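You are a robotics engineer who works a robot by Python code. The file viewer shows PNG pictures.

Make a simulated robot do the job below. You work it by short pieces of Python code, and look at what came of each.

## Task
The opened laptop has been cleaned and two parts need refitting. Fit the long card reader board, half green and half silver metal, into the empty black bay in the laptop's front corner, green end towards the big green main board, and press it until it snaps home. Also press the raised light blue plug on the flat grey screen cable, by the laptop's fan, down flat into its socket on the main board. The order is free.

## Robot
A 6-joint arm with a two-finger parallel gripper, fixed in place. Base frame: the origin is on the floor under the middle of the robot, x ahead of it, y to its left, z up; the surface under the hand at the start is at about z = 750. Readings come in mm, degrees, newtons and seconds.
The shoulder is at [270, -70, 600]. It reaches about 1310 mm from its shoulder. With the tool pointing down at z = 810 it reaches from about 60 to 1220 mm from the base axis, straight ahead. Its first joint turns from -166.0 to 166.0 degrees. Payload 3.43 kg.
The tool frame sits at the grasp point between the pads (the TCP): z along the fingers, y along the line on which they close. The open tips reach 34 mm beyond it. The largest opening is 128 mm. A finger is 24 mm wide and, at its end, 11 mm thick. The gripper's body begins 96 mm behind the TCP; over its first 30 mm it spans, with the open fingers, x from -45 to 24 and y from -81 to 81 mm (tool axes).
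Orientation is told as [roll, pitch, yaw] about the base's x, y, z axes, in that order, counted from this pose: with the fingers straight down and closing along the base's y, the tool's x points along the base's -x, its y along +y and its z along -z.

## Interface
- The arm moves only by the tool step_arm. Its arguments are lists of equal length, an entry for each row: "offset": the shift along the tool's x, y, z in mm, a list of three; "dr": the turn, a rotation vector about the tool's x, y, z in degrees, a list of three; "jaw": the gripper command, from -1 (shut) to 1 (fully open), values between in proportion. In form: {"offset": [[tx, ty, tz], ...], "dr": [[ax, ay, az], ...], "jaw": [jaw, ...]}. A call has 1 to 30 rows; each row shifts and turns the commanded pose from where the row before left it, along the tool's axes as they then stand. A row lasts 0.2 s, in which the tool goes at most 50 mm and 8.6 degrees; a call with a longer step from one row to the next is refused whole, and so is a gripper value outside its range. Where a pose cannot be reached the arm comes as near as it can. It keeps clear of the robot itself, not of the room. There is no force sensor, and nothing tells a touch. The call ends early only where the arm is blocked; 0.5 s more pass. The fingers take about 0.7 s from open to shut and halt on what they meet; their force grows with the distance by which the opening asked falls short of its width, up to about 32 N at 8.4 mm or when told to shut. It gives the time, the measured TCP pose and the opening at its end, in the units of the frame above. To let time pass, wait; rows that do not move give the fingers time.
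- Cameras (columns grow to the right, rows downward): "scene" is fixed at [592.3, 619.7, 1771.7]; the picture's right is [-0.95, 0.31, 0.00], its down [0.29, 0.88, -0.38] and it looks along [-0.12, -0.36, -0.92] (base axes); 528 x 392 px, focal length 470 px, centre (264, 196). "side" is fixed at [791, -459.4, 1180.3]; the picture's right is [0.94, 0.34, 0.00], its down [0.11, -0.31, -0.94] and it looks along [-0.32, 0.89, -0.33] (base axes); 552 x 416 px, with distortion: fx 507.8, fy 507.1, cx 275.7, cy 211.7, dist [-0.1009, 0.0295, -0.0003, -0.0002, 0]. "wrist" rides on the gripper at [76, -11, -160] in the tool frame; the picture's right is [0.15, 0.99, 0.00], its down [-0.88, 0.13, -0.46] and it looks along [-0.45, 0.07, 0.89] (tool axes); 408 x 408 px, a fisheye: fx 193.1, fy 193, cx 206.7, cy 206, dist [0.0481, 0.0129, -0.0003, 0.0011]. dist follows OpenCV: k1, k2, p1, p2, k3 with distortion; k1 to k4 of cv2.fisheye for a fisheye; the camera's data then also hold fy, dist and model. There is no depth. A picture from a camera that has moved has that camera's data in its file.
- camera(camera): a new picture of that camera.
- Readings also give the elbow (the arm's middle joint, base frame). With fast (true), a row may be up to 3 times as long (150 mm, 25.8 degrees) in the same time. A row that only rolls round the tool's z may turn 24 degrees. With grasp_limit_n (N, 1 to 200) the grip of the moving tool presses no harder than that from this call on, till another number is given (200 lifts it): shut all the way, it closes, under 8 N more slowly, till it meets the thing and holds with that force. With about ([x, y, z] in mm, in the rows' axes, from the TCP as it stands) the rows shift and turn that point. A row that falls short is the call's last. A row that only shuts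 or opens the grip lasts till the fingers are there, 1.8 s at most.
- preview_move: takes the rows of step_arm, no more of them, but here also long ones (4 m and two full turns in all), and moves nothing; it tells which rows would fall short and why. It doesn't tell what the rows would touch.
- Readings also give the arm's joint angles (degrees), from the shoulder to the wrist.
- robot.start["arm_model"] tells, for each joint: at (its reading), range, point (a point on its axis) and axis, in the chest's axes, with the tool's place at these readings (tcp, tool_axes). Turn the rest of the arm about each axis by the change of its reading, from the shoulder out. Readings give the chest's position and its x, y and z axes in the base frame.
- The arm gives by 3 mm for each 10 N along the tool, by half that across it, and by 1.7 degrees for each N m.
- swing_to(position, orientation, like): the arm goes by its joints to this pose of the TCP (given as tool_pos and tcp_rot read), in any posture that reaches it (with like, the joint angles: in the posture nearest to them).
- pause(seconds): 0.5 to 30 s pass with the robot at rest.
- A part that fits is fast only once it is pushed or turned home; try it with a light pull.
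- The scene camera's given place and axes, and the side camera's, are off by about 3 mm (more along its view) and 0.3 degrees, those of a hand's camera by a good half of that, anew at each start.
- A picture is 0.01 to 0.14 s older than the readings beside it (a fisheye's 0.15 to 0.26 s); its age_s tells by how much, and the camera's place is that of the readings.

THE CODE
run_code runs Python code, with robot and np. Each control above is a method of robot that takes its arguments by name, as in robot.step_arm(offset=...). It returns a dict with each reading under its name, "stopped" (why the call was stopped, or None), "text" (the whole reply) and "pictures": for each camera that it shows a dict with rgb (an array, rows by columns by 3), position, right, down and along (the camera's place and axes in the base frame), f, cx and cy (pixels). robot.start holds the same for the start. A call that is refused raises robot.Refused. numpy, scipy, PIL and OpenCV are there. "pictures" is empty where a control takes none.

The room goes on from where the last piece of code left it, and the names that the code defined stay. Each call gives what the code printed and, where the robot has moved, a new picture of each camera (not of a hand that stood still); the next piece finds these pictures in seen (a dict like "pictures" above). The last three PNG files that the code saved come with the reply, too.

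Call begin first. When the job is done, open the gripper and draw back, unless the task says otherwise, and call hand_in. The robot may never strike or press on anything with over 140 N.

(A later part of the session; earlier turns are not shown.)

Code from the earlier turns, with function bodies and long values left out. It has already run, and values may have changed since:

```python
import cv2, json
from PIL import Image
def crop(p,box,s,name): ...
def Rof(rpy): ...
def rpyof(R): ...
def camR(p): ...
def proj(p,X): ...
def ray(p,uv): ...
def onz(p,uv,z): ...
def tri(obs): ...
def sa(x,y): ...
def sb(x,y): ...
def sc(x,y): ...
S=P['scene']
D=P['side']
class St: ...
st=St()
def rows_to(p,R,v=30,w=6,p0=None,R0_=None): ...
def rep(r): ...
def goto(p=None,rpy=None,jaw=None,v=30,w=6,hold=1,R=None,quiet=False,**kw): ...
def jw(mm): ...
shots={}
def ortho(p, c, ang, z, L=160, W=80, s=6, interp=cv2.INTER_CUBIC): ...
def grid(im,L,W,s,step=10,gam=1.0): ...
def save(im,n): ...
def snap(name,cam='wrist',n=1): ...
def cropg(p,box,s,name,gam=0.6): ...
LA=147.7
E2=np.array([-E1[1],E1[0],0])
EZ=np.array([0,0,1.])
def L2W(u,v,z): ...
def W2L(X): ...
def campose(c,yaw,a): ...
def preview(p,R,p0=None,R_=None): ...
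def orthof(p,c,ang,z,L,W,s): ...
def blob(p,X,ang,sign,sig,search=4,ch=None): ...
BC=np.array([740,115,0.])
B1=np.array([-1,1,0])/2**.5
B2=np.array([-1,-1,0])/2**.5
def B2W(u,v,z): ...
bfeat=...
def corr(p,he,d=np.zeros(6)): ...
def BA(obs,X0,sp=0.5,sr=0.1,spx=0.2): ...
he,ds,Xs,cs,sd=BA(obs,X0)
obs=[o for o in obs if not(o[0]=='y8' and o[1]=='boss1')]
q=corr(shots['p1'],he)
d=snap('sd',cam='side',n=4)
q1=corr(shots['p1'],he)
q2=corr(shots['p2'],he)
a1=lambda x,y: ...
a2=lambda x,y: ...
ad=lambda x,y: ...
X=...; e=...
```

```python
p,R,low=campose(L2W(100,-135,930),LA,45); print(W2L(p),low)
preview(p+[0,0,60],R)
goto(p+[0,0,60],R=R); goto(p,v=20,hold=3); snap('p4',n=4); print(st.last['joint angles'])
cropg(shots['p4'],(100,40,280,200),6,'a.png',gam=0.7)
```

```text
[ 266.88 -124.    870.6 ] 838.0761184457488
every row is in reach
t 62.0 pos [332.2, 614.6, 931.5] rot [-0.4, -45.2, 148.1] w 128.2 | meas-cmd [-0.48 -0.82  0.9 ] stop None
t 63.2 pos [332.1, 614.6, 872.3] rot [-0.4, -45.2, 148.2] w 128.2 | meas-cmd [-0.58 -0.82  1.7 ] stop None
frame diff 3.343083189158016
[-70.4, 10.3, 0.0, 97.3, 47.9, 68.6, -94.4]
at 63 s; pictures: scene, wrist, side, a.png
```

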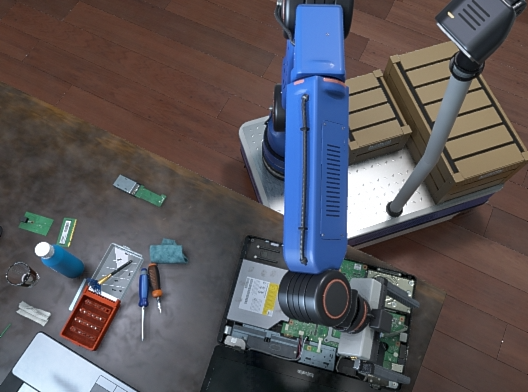

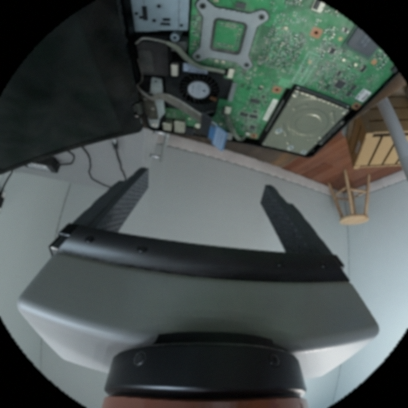

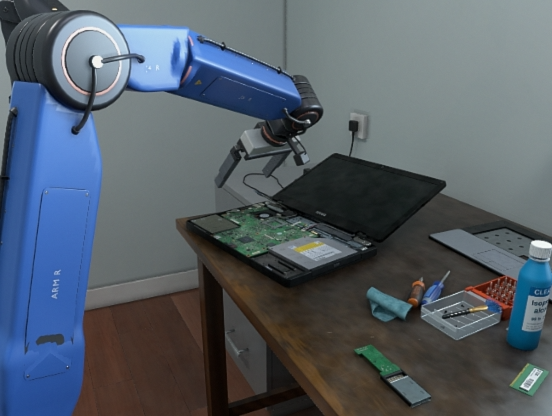

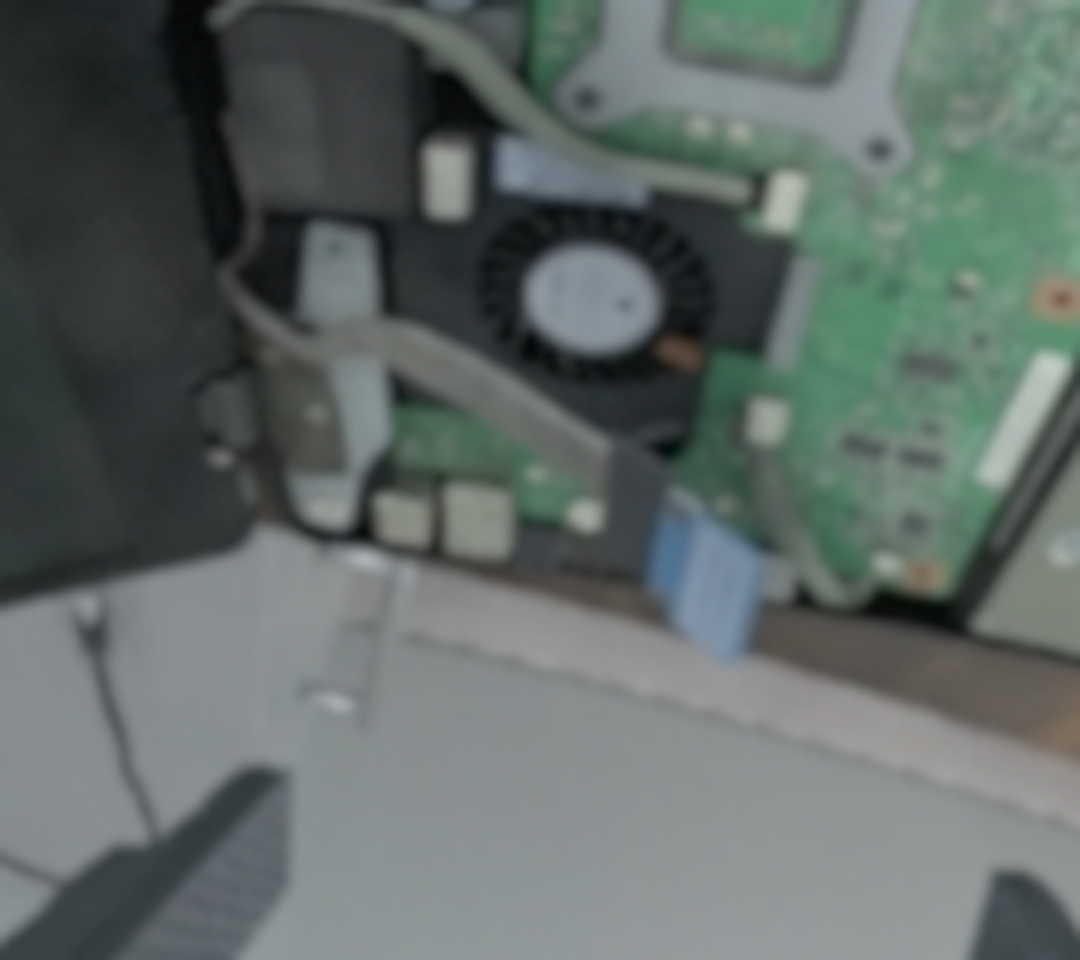

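```python
q3=corr(shots['p3'],he);q4=corr(shots['p4'],he)
a3=lambda x,y:(130+x/7-.5,130+y/7-.5); a4=lambda x,y:(100+x/6-.5,40+y/6-.5)
for n,o in [('front -u corner',[(q2,a2(404,299)),(q4,a4(768,555)),(q3,a3(634,404))]),
 ('front +u corner',[(q2,a2(613,337)),(q4,a4(738,663)),(q3,a3(610,523))]),
 ('darkblue c',[(q1,a1(372,705)),(q2,a2(487,408)),(q4,a4(672,550)),(q3,a3(567,445))]),
 ('black back +u',[(q2,a2(549,475)),(q3,a3(503,488))]),
 ('cable end c',[(q2,a2(432,463)),(q4,a4(606,478)),(q3,a3(522,392))]),
 ('cable bend',[(q2,a2(412,672)),(q4,a4(385,343)),(q3,a3(345,343))]),
 ('cable root',[(q2,a2(455,805)),(q4,a4(228,280)),(q3,a3(245,338))]),
 ('cable root2',[(q2,a2(462,750)),(q4,a4(295,345)),(q3,a3(283,360))]),
 ('sock',[(q1,a1(392,495)),(q2,a2(492,268)),(q4,a4(793,313))]),
 ('white conn',[(q1,a1(543,517)),(q2,a2(645,293)),(q4,a4(768,420))]),
 ('white conn2',[(q1,a1(262,512)),(q2,a2(350,285)),(q4,a4(785,200))]),
 ('pad',[(q1,a1(341,237)),(q2,a2(438,6)),(q4,a4(1060,298)),(q3,a3(792,328))]),
 ('xhole',[(q1,a1(199,437)),(q2,a2(286,206)),(q4,a4(880,150)),(q3,a3(668,232))])]:
    X,e=tri(o); print(n,W2L(X),e)
def planeview(p,O,e1,e2,L,W,s):
    u=(np.arange(int(L*s))+.5)/s-L/2; v=W/2-(np.arange(int(W*s))+.5)/s
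    U,V=np.meshgrid(u,v); X=O+U[...,None]*e1+V[...,None]*e2
    uv=proj(p,X.reshape(-1,3)).reshape(U.shape+(2,)).astype(np.float32)
    return cv2.remap(p['rgb'],uv[...,0],uv[...,1],cv2.INTER_CUBIC)
save(grid(planeview(q4,L2W(220,-150,800),E2,EZ,140,100,8),140,100,8,gam=.7),'a.png')
```

```text
front -u corner [ 217.06 -114.01  831.22] [array([-0.2,  0.9]), array([ 1.4, -0.2]), array([-0.1,  0.3])]
front +u corner [ 244.64 -114.01  830.69] [array([0.3, 0.3]), array([0.2, 0.2]), array([ 0. , -0.3])]
darkblue c [ 230.62 -126.56  823.08] [array([-0.2, -0.4]), array([0.6, 0. ]), array([0.5, 0.8]), array([-0.5, -0.6])]
black back +u [ 240.67 -136.    827.13] [array([0.7, 2.2]), array([ 1.5, -0.6])]
cable end c [ 223.72 -137.11  816.13] [array([-0.2,  0.5]), array([ 1.1, -0.2]), array([-0.2,  0.2])]
cable bend [ 226.6  -177.31  789.9 ] [array([0.5, 1.1]), array([-0.9, -0.3]), array([ 1.3, -0.2])]
cable root [ 237.75 -209.97  764.41] [array([-0.1,  0.7]), array([2.4, 0.7]), array([-0.8, -0.6])]
cable root2 [ 237.02 -194.3   780.25] [array([0.1, 1.7]), array([ 1. , -0.4]), array([ 0.7, -0.1])]
sock [ 228.91 -111.11  764.95] [array([0.4, 0.1]), array([-0.3,  0.4]), array([ 0.8, -0. ])]
white conn [ 255.36 -110.8   765.15] [array([ 0.1, -0.1]), array([-0.1,  0.3]), array([0.3, 0. ])]
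white conn2 [ 206.08 -117.23  765.49] [array([0.1, 0.2]), array([-0.1,  0.4]), array([ 0.8, -0.1])]
pad [214.22 -68.23 763.42] [array([0.2, 0.6]), array([0.3, 0.1]), array([0.7, 0.3]), array([ 0.1, -0.4])]
xhole [ 193.93 -105.18  765.73] [array([0.3, 0.3]), array([0.1, 0.3]), array([0.8, 0.4]), array([ 0.1, -0.5])]
at 63 s; pictures: a.png
```

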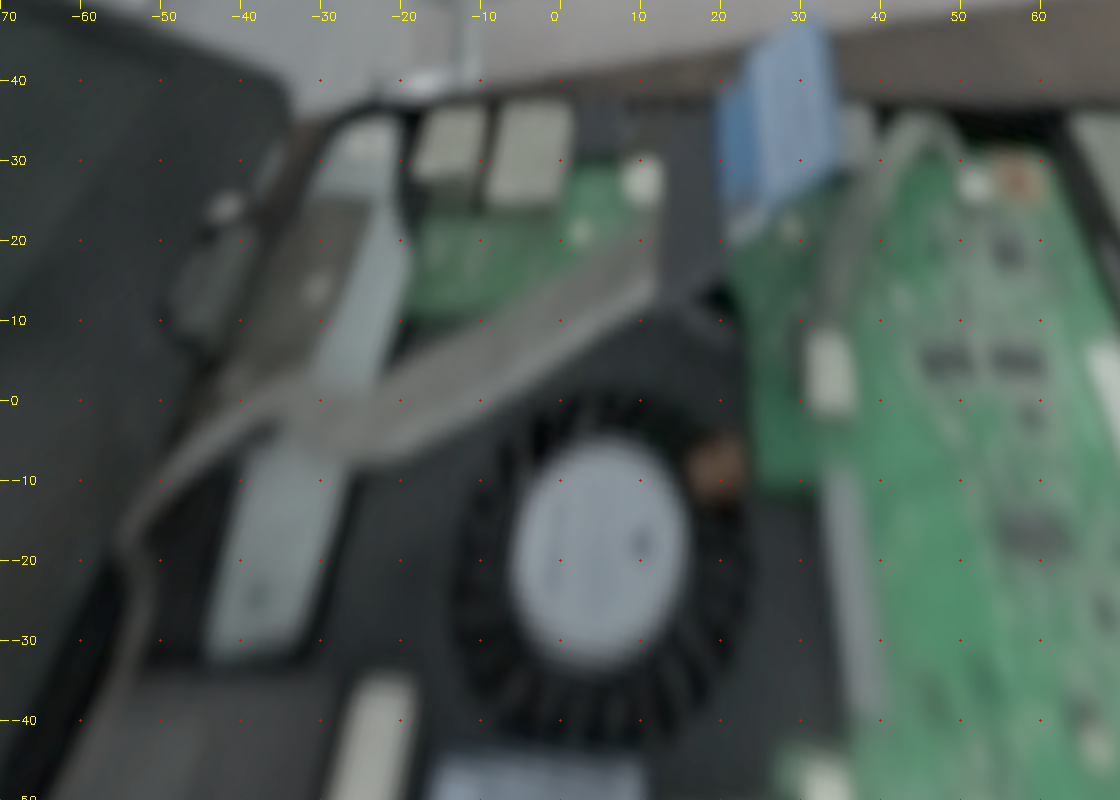

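```python
goto(st.p+[0,0,70])
goto(L2W(220,-124,940),[0,0,LA],w=8)
goto(L2W(230.7,-124,940),[0,0,LA-90],w=8,jaw=-1)
goto(L2W(230.7,-124,880),v=15,hold=3); print(W2L(st.last['tool_pos']))
snap('p5',n=3); d=snap('sd',cam='side',n=3)
cropg(shots['p5'],(150,120,270,240),8,'a.png',gam=0.8)
cropg(d,(230,170,310,230),12,'b.png',gam=0.7)
q=corr(shots['p5'],he); T=np.array(st.last['tool_pos']); Rt=Rof(st.last['tcp_rot'])
print((proj(q,[T+Rt@[12,y,34] for y in(-11,0,11)])+.5-[150,120])*8)
print((proj(shots['p5'],[T+Rt@[12,y,34] for y in(-11,0,11)])+.5-[150,120])*8)
```

```text
t 64.2 pos [330.4, 614.3, 942.7] rot [-0.2, -45.0, 147.9] w 128.2 | meas-cmd [-2.28 -1.12  2.1 ] stop None
t 65.9 pos [371.0, 590.3, 942.2] rot [-0.2, 0.0, 147.7] w 128.2 | meas-cmd [-1.3  -0.07  2.2 ] stop None
t 68.8 pos [361.6, 596.4, 942.0] rot [-0.2, -0.1, 57.8] w 0.0 | meas-cmd [-1.66  0.31  2.  ] stop None
t 70.2 pos [361.8, 595.2, 881.5] rot [-0.1, 0.0, 58.0] w 0.0 | meas-cmd [-1.46 -0.89  1.5 ] stop None
[ 231.46 -122.47  881.5 ]
frame diff 10.919884579648853
frame diff 0.7998507757339279
[[376.76 434.81]
 [458.37 446.25]
 [539.5  458.03]]
[[381.14 446.42]
 [464.09 457.85]
 [546.53 469.59]]
at 70 s; pictures: scene, wrist, side, a.png, b.png
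```

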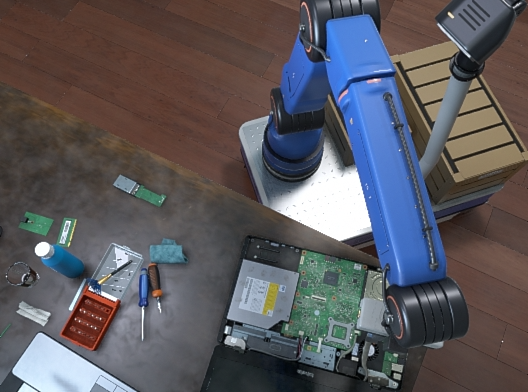

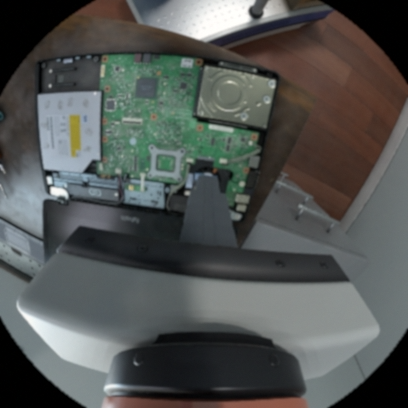

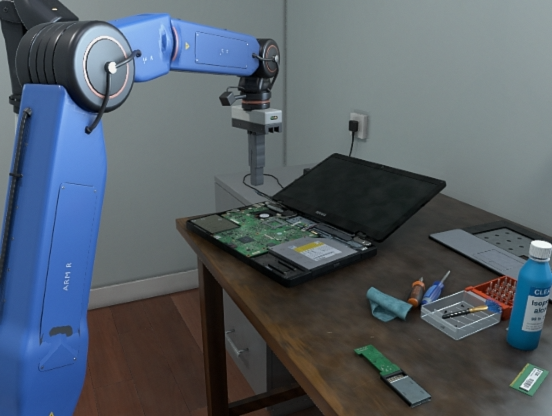

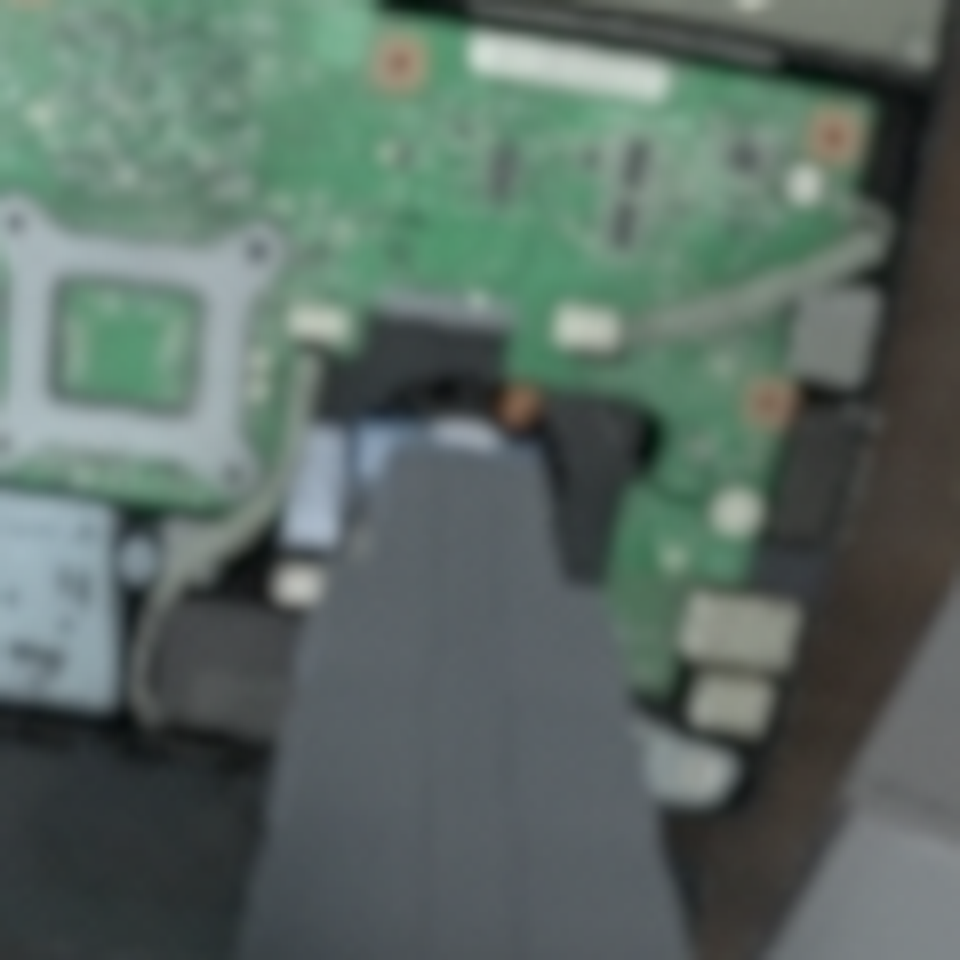

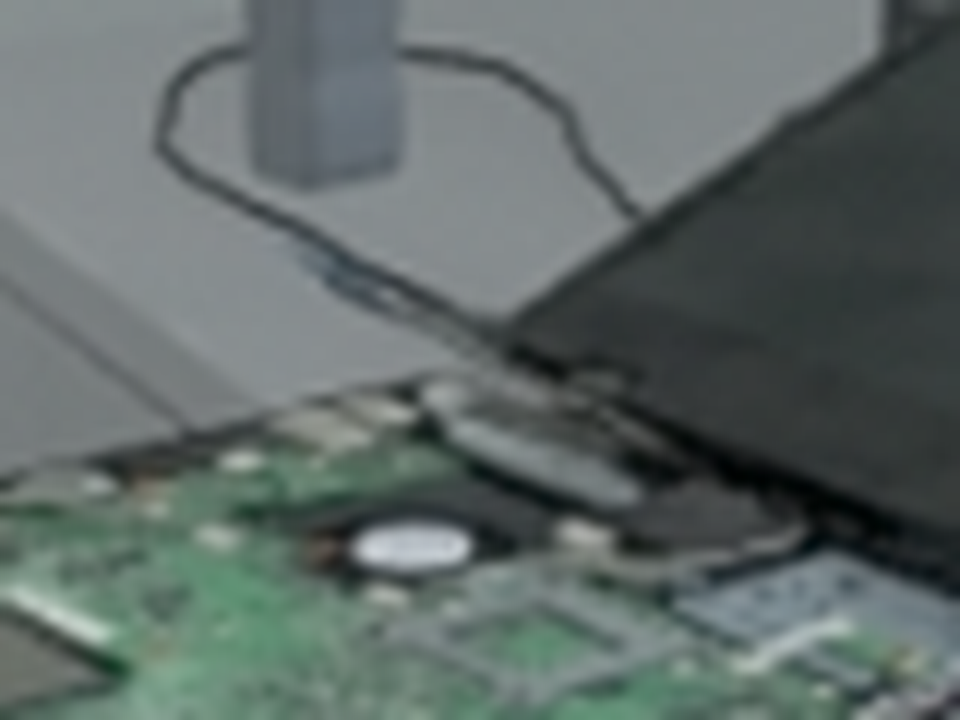

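```python
def path(pts,v=4,hold=2,R=None):
    off=[];p0=st.p
    for p in pts:
        o,_=rows_to(p,st.R,v=v,p0=p0,R0_=st.R); off+=o; p0=np.array(p,float)
    off+=[[0,0,0]]*hold
    for i in range(0,len(off),30):
        o=off[i:i+30]; r=robot.step_arm(offset=o,dr=[[0,0,0]]*len(o),jaw=[st.jaw]*len(o))
        if r['stopped']:
            print('STOPPED',r['text']); st.p=np.array(r['tool_pos'],float); st.R=Rof(r['tcp_rot']); st.last=r; return r
    st.p=p0.copy(); st.last=r; repL(); return r
def repL():
    r=st.last; print('cmd L',W2L(st.p),'meas L',W2L(r['tool_pos']),'d',W2L(r['tool_pos'])-W2L(st.p),'rot',r['tcp_rot'],'w',r['gripper_width'],r['stopped'])
arc=lambda th: L2W(230,-207+108.5*np.cos(np.radians(th))-11,770+108.5*np.sin(np.radians(th))+33)
path([arc(t) for t in (33,29,25,21,18)])
snap('p6',n=2); d=snap('sd',cam='side',n=2); 
cropg(shots['p6'],(150,120,270,240),4,'a.png',gam=0.8); cropg(d,(230,180,310,230),10,'b.png',gam=0.7)
A=[np.array(Image.open('a.png')),np.array(Image.open('b.png'))[:480]]
path([arc(t) for t in (15,12,9,6)])
snap('p7',n=2); d=snap('sd',cam='side',n=2); 
cropg(shots['p7'],(150,120,270,240),4,'a.png',gam=0.8); cropg(d,(230,180,310,230),10,'b.png',gam=0.7)
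B=[np.array(Image.open('a.png')),np.array(Image.open('b.png'))[:480]]
save(np.vstack([np.hstack(A),np.hstack(B)]),'c.png')
import os; os.remove('a.png'); os.remove('b.png')
```

```text
cmd L [ 230.   -114.81  836.53] meas L [ 231.45 -113.48  837.3 ] d [1.45 1.33 0.77] rot [-0.1, -0.1, 58.0] w 0.0 None
frame diff 5.207005718954249
frame diff 0.7980261171497585
cmd L [ 230.   -110.09  814.34] meas L [ 231.48 -108.85  815.8 ] d [1.48 1.24 1.46] rot [-0.1, -0.1, 58.0] w 0.0 None
frame diff 1.7248634339356659
frame diff 0.7997186803232998
at 75 s; pictures: scene, wrist, side, c.png
```

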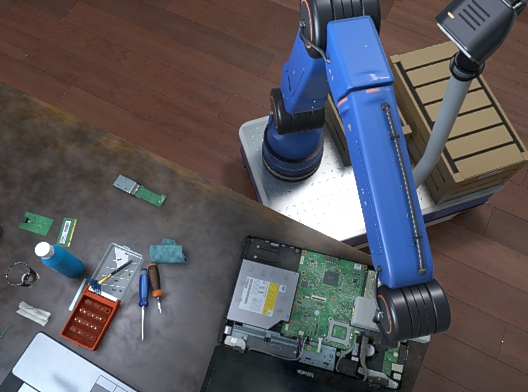

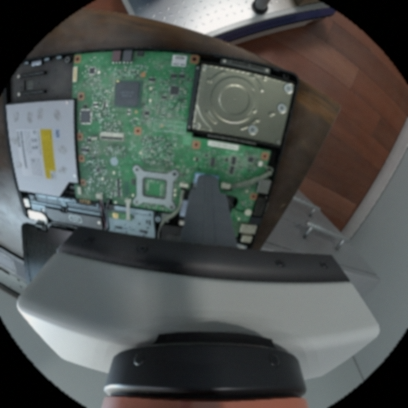

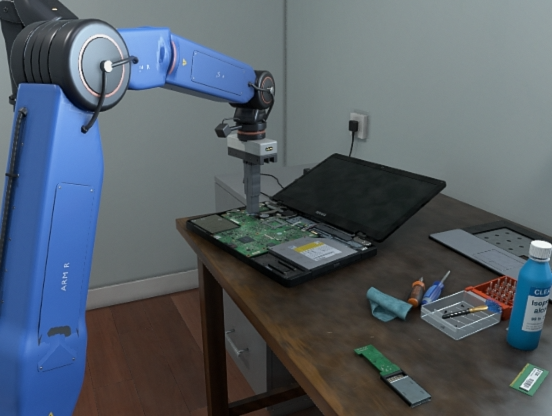

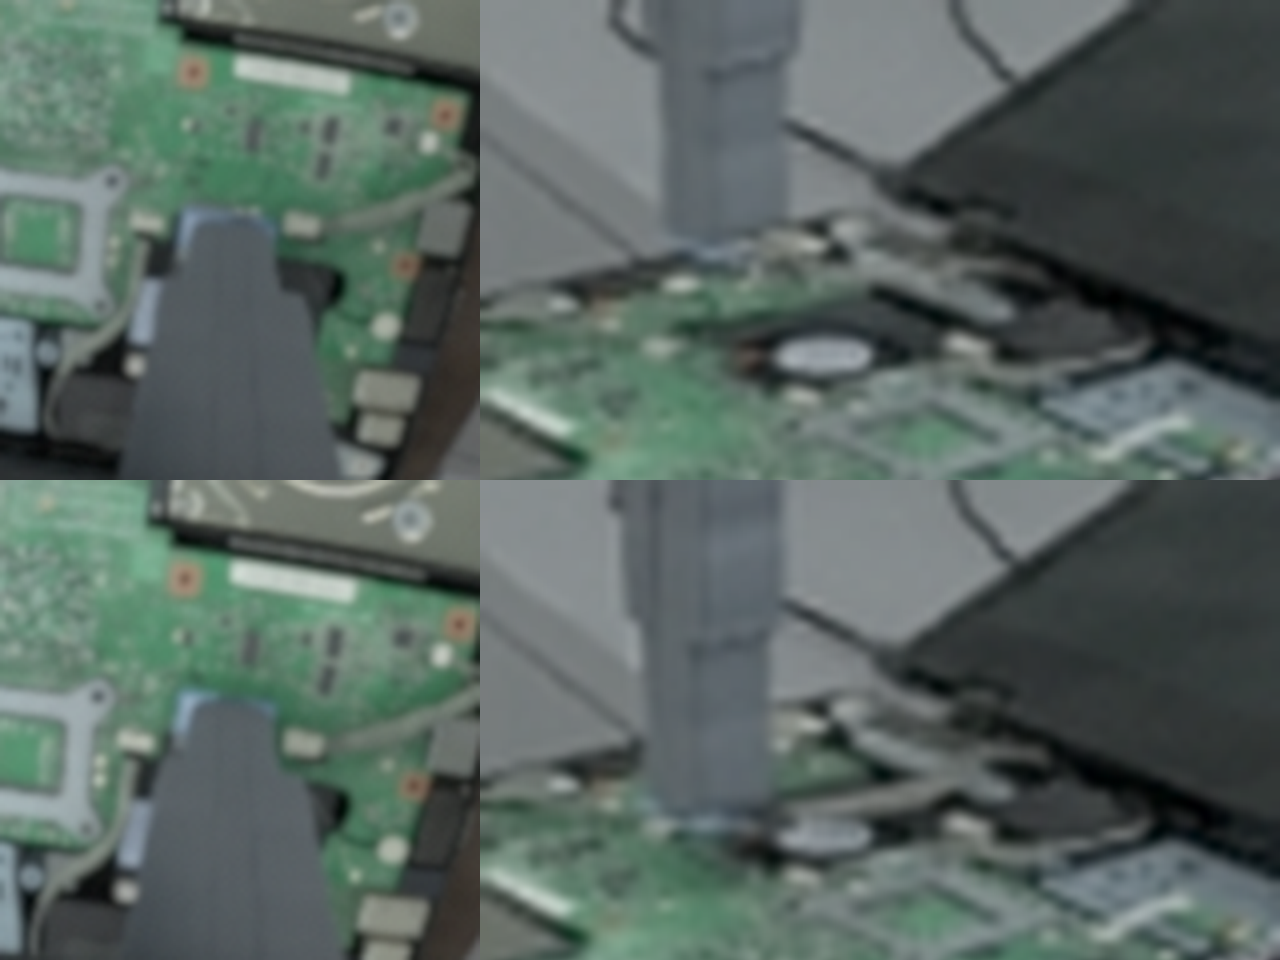

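```python
for z in np.arange(811,794,-1.5):
    r=path([L2W(229.5,-110.5,z)],v=3,hold=1)
    if r['stopped'] or r['tool_pos'][2]-z>1.3+4.5: break
snap('p8',n=2); d=snap('sd',cam='side',n=2); 
cropg(shots['p8'],(150,120,270,240),6,'a.png',gam=0.8); cropg(d,(230,180,310,230),10,'b.png',gam=0.7)
```

```text
cmd L [ 229.5 -110.5  811. ] meas L [ 230.73 -108.97  812.1 ] d [1.23 1.53 1.1 ] rot [-0.1, 0.0, 58.0] w 0.0 None
cmd L [ 229.5 -110.5  809.5] meas L [ 230.52 -109.58  810.9 ] d [1.02 0.92 1.4 ] rot [-0.1, 0.0, 58.0] w 0.0 None
cmd L [ 229.5 -110.5  808. ] meas L [ 231.87 -109.08  808.9 ] d [2.37 1.42 0.9 ] rot [-0.1, 0.0, 58.0] w 0.0 None
cmd L [ 229.5 -110.5  806.5] meas L [ 231.   -109.39  808.6 ] d [1.5  1.11 2.1 ] rot [-0.1, 0.0, 58.0] w 0.0 None
cmd L [ 229.5 -110.5  805. ] meas L [ 229.81 -109.2   805.1 ] d [0.31 1.3  0.1 ] rot [-0.1, 0.0, 58.0] w 0.0 None
cmd L [ 229.5 -110.5  803.5] meas L [ 230.3  -108.29  805.1 ] d [0.8  2.21 1.6 ] rot [-0.1, 0.0, 58.0] w 0.0 None
cmd L [ 229.5 -110.5  802. ] meas L [ 230.42 -109.41  803.9 ] d [0.92 1.09 1.9 ] rot [-0.1, 0.0, 58.0] w 0.0 None
cmd L [ 229.5 -110.5  800.5] meas L [ 230.38 -109.54  803.9 ] d [0.88 0.96 3.4 ] rot [-0.2, -0.1, 58.0] w 0.0 None
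cmd L [ 229.5 -110.5  799. ] meas L [ 230.38 -109.54  803.9 ] d [0.88 0.96 4.9 ] rot [-0.1, -0.1, 58.0] w 0.0 None
cmd L [ 229.5 -110.5  797.5] meas L [ 230.38 -109.54  803.8 ] d [0.88 0.96 6.3 ] rot [-0.1, -0.1, 58.0] w 0.0 None
frame diff 2.399708044982699
frame diff 0.8000830314009661
at 81 s; pictures: scene, wrist, side, a.png, b.png
```

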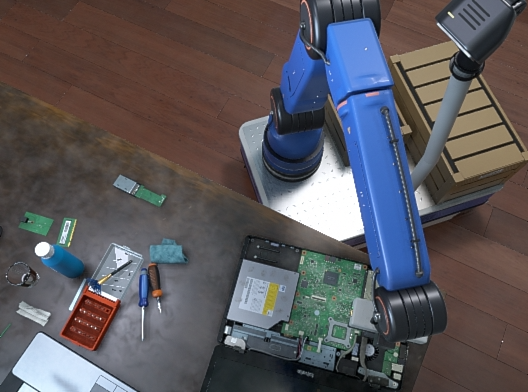

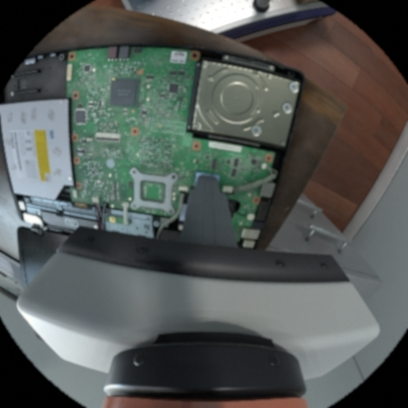

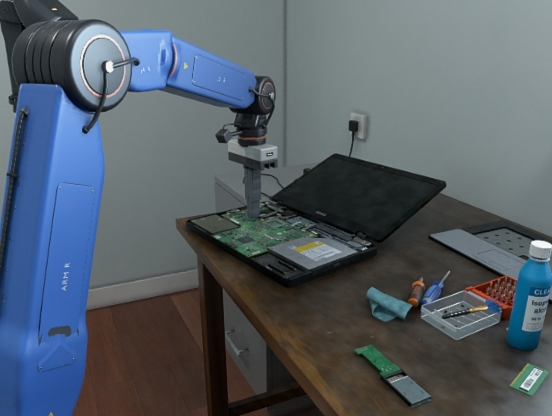

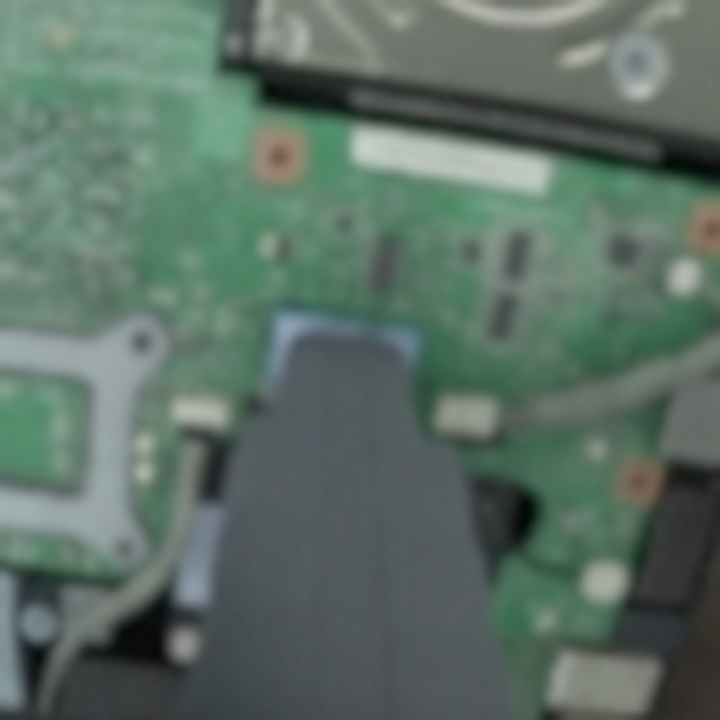

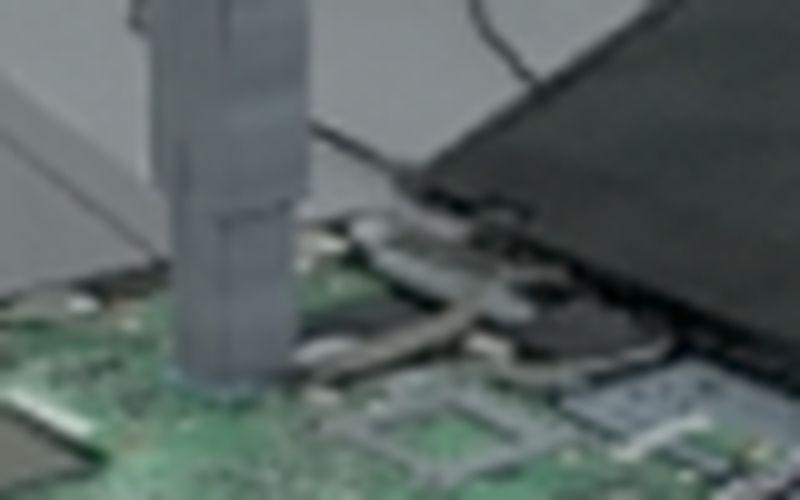

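```python
path([L2W(229.5,-110.5,806),L2W(229.5,-111,815),L2W(229.5,-116,828)],v=3,hold=4)
snap('p9',n=2); d=snap('sd',cam='side',n=2); 
cropg(shots['p9'],(150,120,270,240),6,'a.png',gam=0.8); cropg(d,(230,180,310,230),10,'b.png',gam=0.7)
```

```text
cmd L [ 229.5 -116.   828. ] meas L [ 230.77 -115.21  827.  ] d [ 1.27  0.79 -1.  ] rot [-0.1, 0.0, 58.0] w 0.0 None
frame diff 3.456835511982571
frame diff 0.8001425469156448
at 85 s; pictures: scene, wrist, side, a.png, b.png
```

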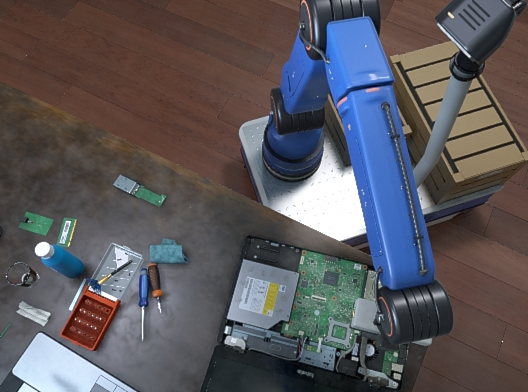

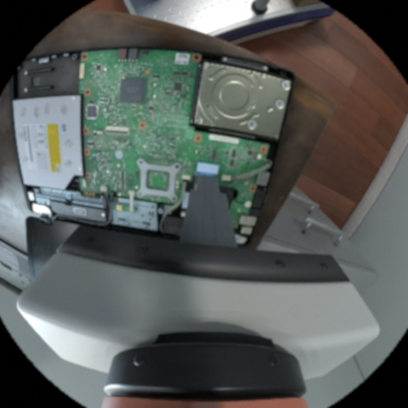

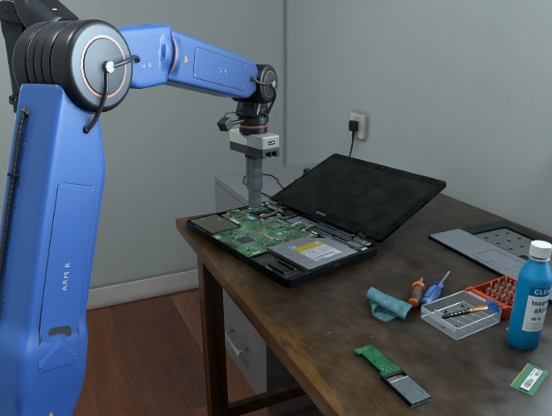

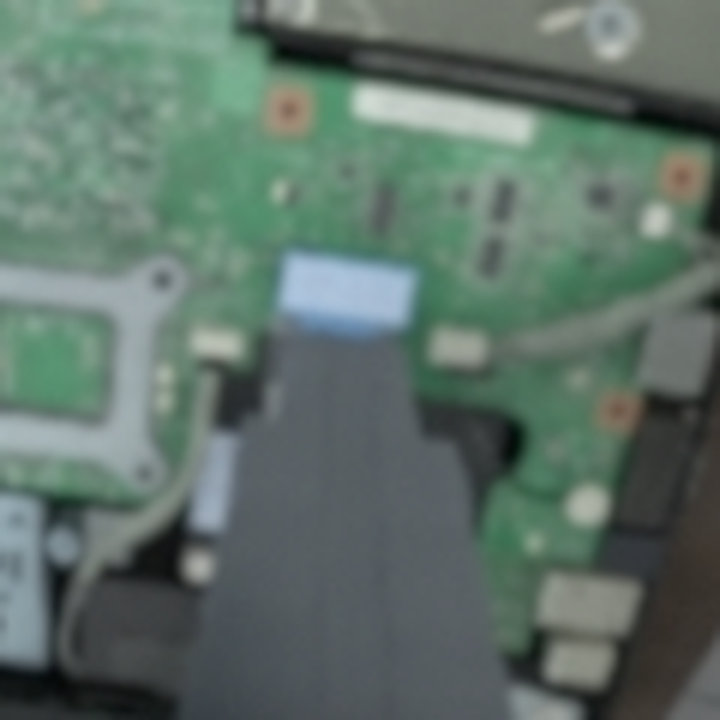

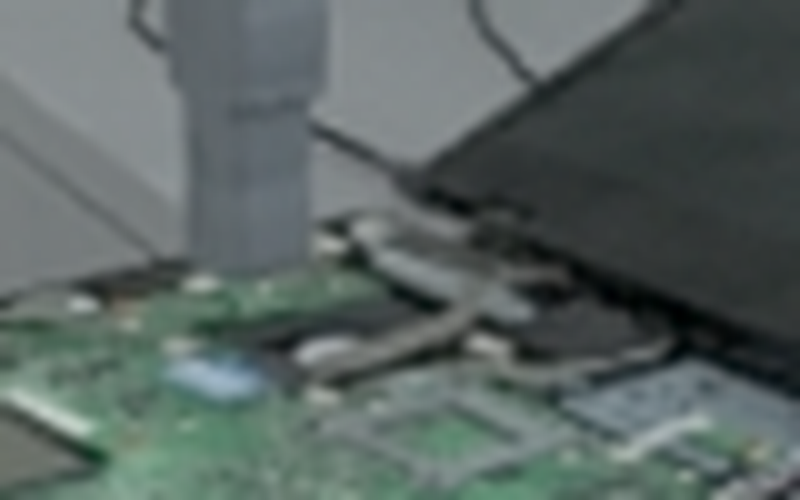

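```python
sd_before=shots['sd']
path([L2W(229.5,-111,815),L2W(229.5,-111,805)],v=4)
for z in [802,800,798,796.5,795,793.5]:
    r=path([L2W(229.5,-111,z)],v=2,hold=2)
    if r['stopped']: break
snap('sd_press',cam='side',n=3); snap('p10',n=2)
path([L2W(229.5,-111,806),L2W(229.5,-111,815)],v=3,hold=1)
goto(L2W(229.5,-150,850),hold=3); snap('p11',n=3); d=snap('sd',cam='side',n=3)
cropg(shots['p11'],(150,100,270,220),7,'a.png',gam=0.8); cropg(d,(230,180,310,230),10,'b.png',gam=0.7)
```

```text
cmd L [ 229.5 -111.   805. ] meas L [ 230.39 -110.49  806.3 ] d [0.89 0.51 1.3 ] rot [-0.1, 0.0, 58.0] w 0.0 None
cmd L [ 229.5 -111.   802. ] meas L [ 230.56 -110.38  803.5 ] d [1.06 0.62 1.5 ] rot [-0.1, -0.1, 57.9] w 0.0 None
cmd L [ 229.5 -111.   800. ] meas L [ 230.59 -110.24  803.5 ] d [1.09 0.76 3.5 ] rot [-0.2, -0.1, 57.9] w 0.0 None
cmd L [ 229.5 -111.   798. ] meas L [ 230.59 -110.24  803.4 ] d [1.09 0.76 5.4 ] rot [-0.1, -0.1, 57.9] w 0.0 None
cmd L [ 229.5 -111.   796.5] meas L [ 230.59 -110.24  803.4 ] d [1.09 0.76 6.9 ] rot [-0.1, -0.1, 57.9] w 0.0 None
cmd L [ 229.5 -111.   795. ] meas L [ 230.59 -110.24  803.4 ] d [1.09 0.76 8.4 ] rot [-0.1, -0.1, 57.9] w 0.0 None
cmd L [ 229.5 -111.   793.5] meas L [ 230.54 -110.16  803.4 ] d [1.04 0.84 9.9 ] rot [-0.1, -0.3, 58.0] w 0.0 None
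frame diff 0.8009307645856559
frame diff 1.5015879309240037
cmd L [ 229.5 -111.   815. ] meas L [ 230.48 -112.32  815.4 ] d [ 0.98 -1.32  0.4 ] rot [-0.1, -0.1, 58.0] w 0.0 None
t 94.0 pos [378.4, 617.2, 852.0] rot [-0.1, 0.0, 58.0] w 0.0 | meas-cmd [ 0.23 -0.22  2.  ] stop None
frame diff 0.8479310841983853
frame diff 0.7982656308063917
at 94 s; pictures: scene, wrist, side, a.png, b.png
```

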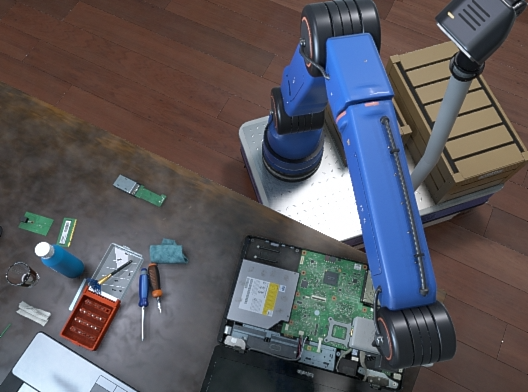

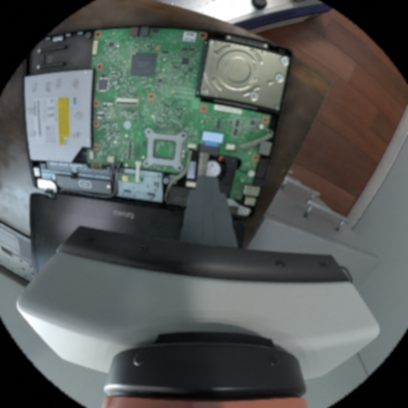

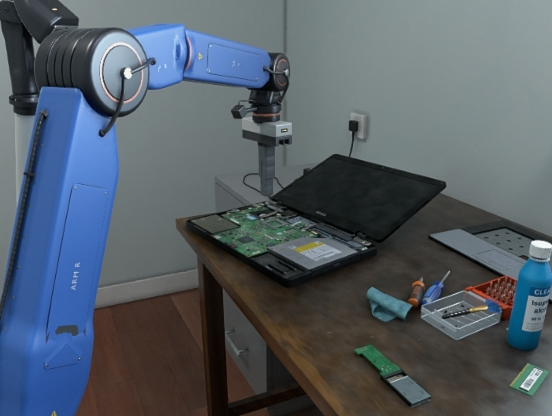

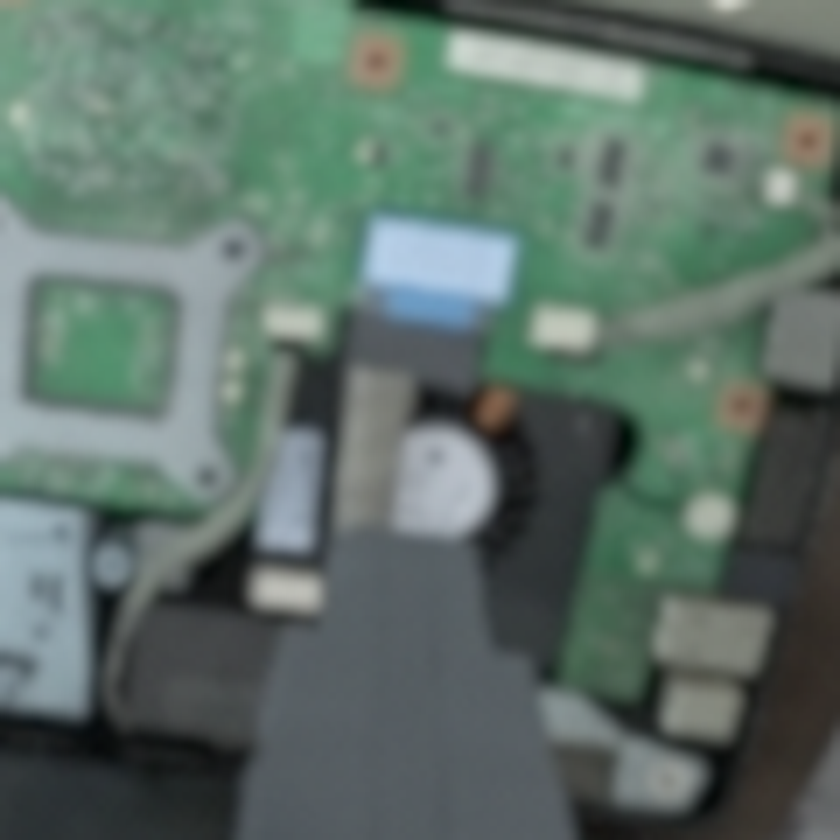

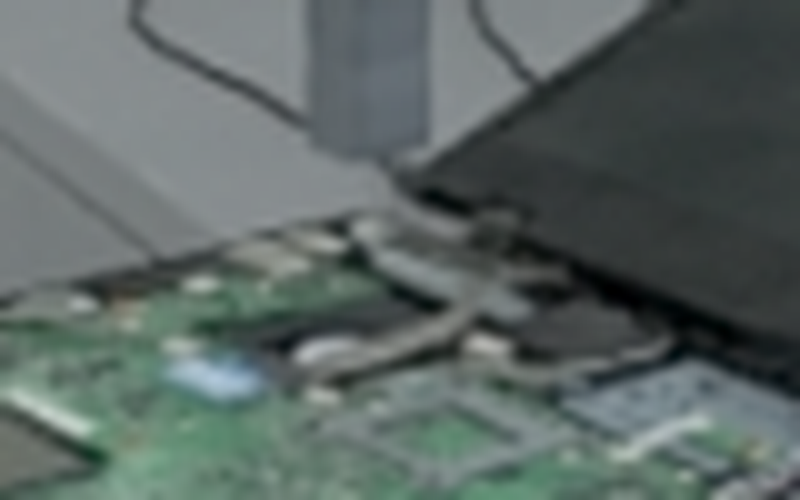

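```python
def probe(xy,z0,z1,step=1.0,extra=2.2):
    path([[xy[0],xy[1],z0]],v=8,hold=1); out=[]
    for z in np.arange(z0-step,z1,-step):
        off,_=rows_to([xy[0],xy[1],z],st.R,v=3); off+=[[0,0,0]]
        r=robot.step_arm(offset=off,dr=[[0,0,0]]*len(off),jaw=[st.jaw]*len(off)); st.p=np.array([xy[0],xy[1],z]); st.last=r
        out.append((round(float(z),1),r['tool_pos'][2]))
        if r['stopped']: print(r['text']); break
        if len(out)>=3 and out[-3][1]-out[-1][1]<0.25 and abs(out[-2][1]-out[-1][1])<0.2: break
    print(out,'tip z',out[-1][1]-34)
    return out
goto(L2W(229.5,-150,870))
goto(L2W(0,-50,870),[0,0,LA-180],w=8)
goto(L2W(0,-50,820))
probe(L2W(0,-50,0),807,797)
goto(L2W(0,-50,870))
goto([690,100,870],[0,0,-45])
goto([700,95,810])
probe([700,95],789,772)
goto([700,95,810])
```

```text
t 94.7 pos [376.2, 617.5, 872.1] rot [-0.1, 0.0, 58.0] w 0.0 | meas-cmd [-1.97  0.08  2.1 ] stop None
t 97.6 pos [518.0, 409.2, 869.8] rot [-0.1, -0.1, -32.4] w 0.0 | meas-cmd [-0.72 -1.06 -0.2 ] stop None
t 99.3 pos [518.8, 409.3, 820.3] rot [0.1, -0.1, -32.2] w 0.0 | meas-cmd [ 0.08 -0.96  0.3 ] stop None
cmd L [  0. -50. 807.] meas L [  1.4  -51.05 806.8 ] d [ 1.4  -1.05 -0.2 ] rot [0.1, -0.1, -32.2] w 0.0 None
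[(806.0, 806.5), (805.0, 805.5), (804.0, 806.3), (803.0, 803.7), (802.0, 803.6), (801.0, 803.6)] tip z 769.6
t 104.5 pos [516.9, 411.9, 871.2] rot [0.1, -0.1, -32.2] w 0.0 | meas-cmd [-1.82  1.64  1.2 ] stop None
t 108.3 pos [689.3, 100.9, 870.4] rot [-0.1, -0.1, -45.1] w 0.0 | meas-cmd [-0.7  0.9  0.4] stop None
t 109.4 pos [698.5, 96.4, 811.6] rot [-0.1, 0.0, -45.1] w 0.0 | meas-cmd [-1.5  1.4  1.6] stop None
cmd L [-321.69  119.61  789.  ] meas L [-320.36  119.75  790.4 ] d [1.33 0.13 1.4 ] rot [-0.1, 0.0, -45.1] w 0.0 None
[(788.0, 788.5), (787.0, 787.3), (786.0, 787.6), (785.0, 785.1), (784.0, 784.6), (783.0, 784.2), (782.0, 784.1), (781.0, 784.1)] tip z 750.1
t 115.6 pos [699.2, 97.0, 810.4] rot [0.0, -0.1, -45.1] w 0.0 | meas-cmd [-0.8  2.   0.4] stop None
at 116 s; pictures: scene, wrist, side
```

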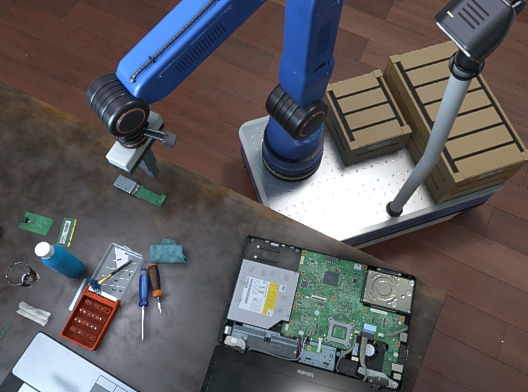

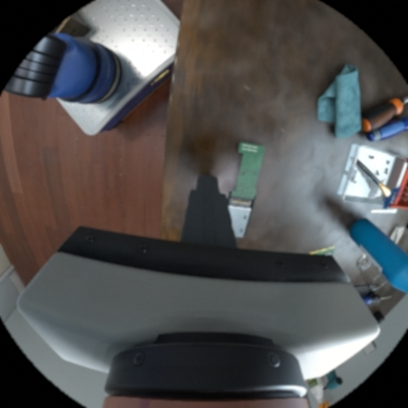

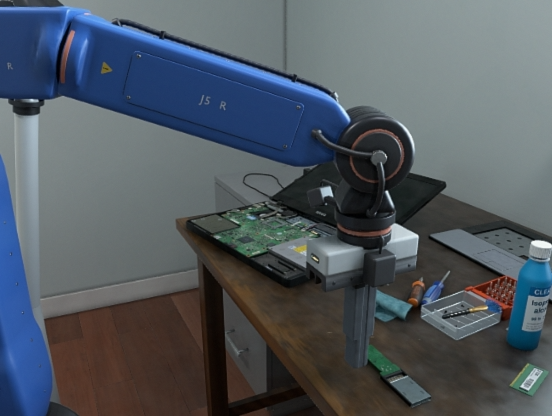

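```python
print('bottle top',tri([(S,(43,249)),(D,(541,243))]), 'box corner',onz(S,(110,243),770),onz(S,(92,279),770),onz(S,(143,254),770))
goto([720,100,870])
goto([760,130,870],[0,0,45],w=8)
p,R,low=campose(B2W(-5,85,850),45,55); print(p,low,p+R@[0,0,34]); preview(p+[0,0,50],R)
```

```text
bottle top (array([918.3 , 253.13, 911.2 ]), [array([-3. ,  0.4]), array([-4. ,  0.7])]) box corner [822.3  226.77 770.  ] [874.68 294.24 770.  ] [758.32 274.27 770.  ]
t 116.5 pos [719.7, 101.9, 870.5] rot [0.0, 0.0, -45.1] w 0.0 | meas-cmd [-0.3  1.9  0.5] stop None
t 119.5 pos [760.3, 131.3, 871.1] rot [-0.2, 0.0, 45.2] w 0.0 | meas-cmd [0.3 1.3 1.1] stop None
[799.15 182.64 820.48] 791.1519021823925 [818.85 202.33 800.98]
every row is in reach
at 120 s; pictures: scene, wrist, side
```

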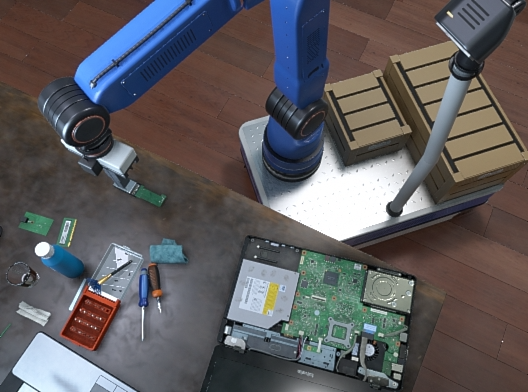

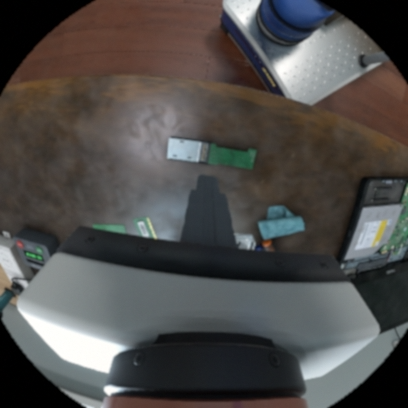

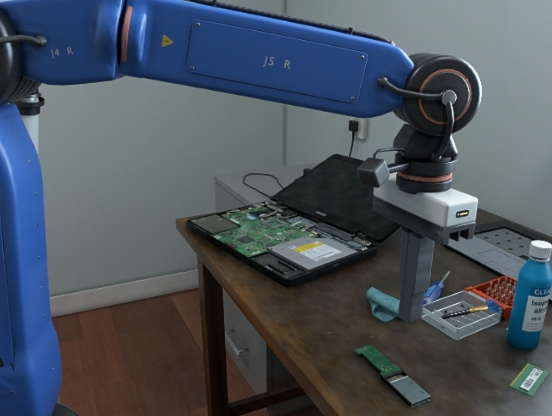

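```python
snap('b6',n=3)
p,R,low=campose(B2W(0,105,838),45,55); print(p,low,p+R@[0,0,34])
goto(p+[0,0,60],R=R); print(st.last['joint angles']); goto(p,v=15,hold=3); snap('b7',n=4)
cropg(shots['b7'],(100,30,320,140),6,'a.png',gam=0.7)
goto(p+[0,0,60]); goto([750,120,870],[0,0,45])
```

```text
frame diff 8.756309672561835
[781.48 172.03 808.48] 779.1519021823925 [801.17 191.73 788.98]
t 121.9 pos [779.4, 173.3, 868.9] rot [0.1, -55.1, 45.0] w 0.0 | meas-cmd [-2.08  1.27  0.42] stop None
[-15.0, -13.4, 0.0, 126.8, 59.6, 28.6, -74.7]
t 123.6 pos [780.0, 174.1, 808.6] rot [0.1, -55.1, 45.0] w 0.0 | meas-cmd [-1.48  2.07  0.12] stop None
frame diff 5.7738129565551715
t 124.5 pos [780.0, 173.1, 869.7] rot [0.0, -55.0, 45.1] w 0.0 | meas-cmd [-1.48  1.07  1.22] stop None
t 127.0 pos [748.4, 120.4, 872.7] rot [-0.3, -0.1, 45.0] w 0.0 | meas-cmd [-1.6  0.4  2.7] stop None
at 127 s; pictures: scene, wrist, side, a.png
```

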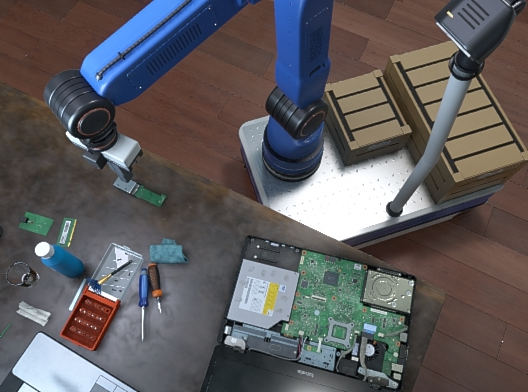

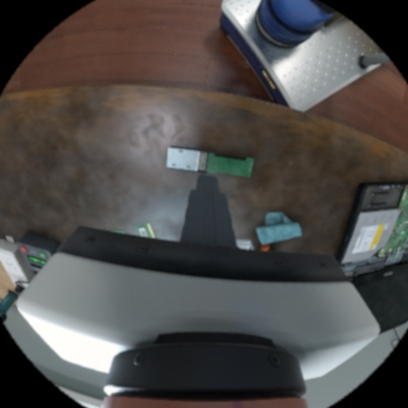

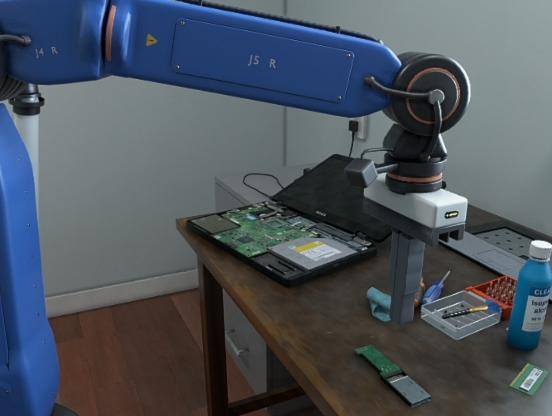

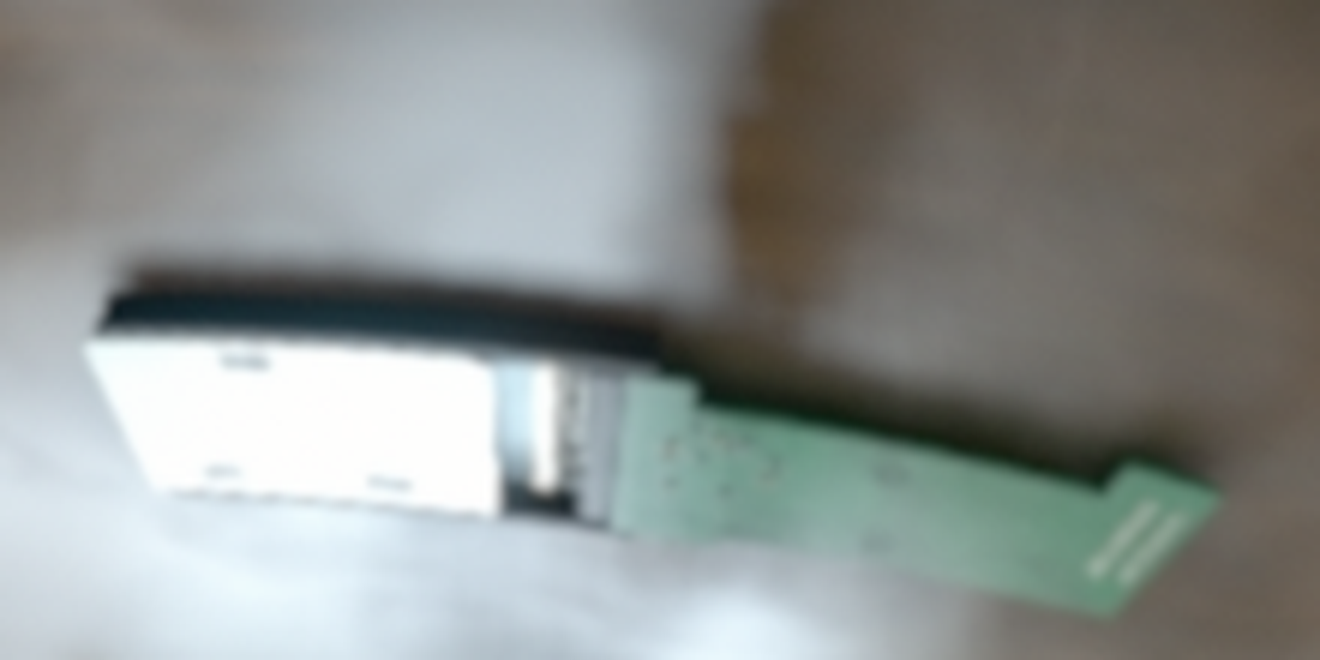

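```python
a7=lambda x,y:(100+x/6-.5,30+y/6-.5)
obs+=[('b7','s1',np.array(a7(246,361))),('b7','s2',np.array(a7(224,471))),('b7','s3',np.array(a7(391,484)))]
for n,(X,sg,sig,ch) in bfeat.items():
    uv=blob(shots['b6'],X,135,sg,sig,4,ch)
    if uv is not None: obs.append(('b6',n,uv))
he,ds,Xs,cs,sd=BA(obs,Xs,sp=0.6,sr=0.06)
def W2B(X): X=np.array(X,float)-BC; return np.stack([X@B1,X@B2,X@EZ],-1)
for n in Xs: print(n,W2B(Xs[n]) if n in bfeat else W2L(Xs[n]),sd[2][n])
zt=np.mean([Xs[n][2] for n in bfeat])
ims=[grid(ortho(cs[k],(740,115),135,zt,150,50,7),150,50,7,step=5) for k in ['b2','b4','b5','b7']]
save(np.vstack(ims),'a.png')
save(grid(planeview(cs['b7'],B2W(0,12,755),B1,EZ,150,30,8),150,30,8,step=5,gam=.7),'b.png')
```

```text
he [ 0.02  0.77 -3.84  0.01 -0.14 -0.17] sd [0.55 0.36 0.56 0.08 0.1  0.11] rms 0.17083107052917457 [('y3', 'blk', np.float64(0.6)), ('y5', 'blk', np.float64(0.6))]
blk [ -3.87  23.2  764.57] [0.26 0.28 0.79]
boss1 [-53.9   20.84 764.63] [0.34 0.36 0.8 ]
boss2 [ 48.49  21.85 764.01] [0.33 0.28 0.77]
dscrew [ 54.91 -30.5  769.3 ] [0.27 0.35 0.73]
holeA [ 64.41  20.99 765.67] [0.36 0.28 0.76]
holeB [ 72.42 -23.17 765.54] [0.31 0.36 0.74]
post1 [-37.93   9.82 764.67] [0.3  0.31 0.79]
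post2 [-37.87 -14.17 764.7 ] [0.33 0.27 0.77]
s1 [-43.13   6.09 754.32] [0.36 0.32 0.93]
s2 [-50.86 -15.48 754.85] [0.42 0.31 0.92]
s3 [-28.88 -15.43 754.81] [0.36 0.29 0.91]
sock [ 63.59   2.78 766.46] [0.33 0.29 0.75]
at 127 s; pictures: a.png, b.png
```

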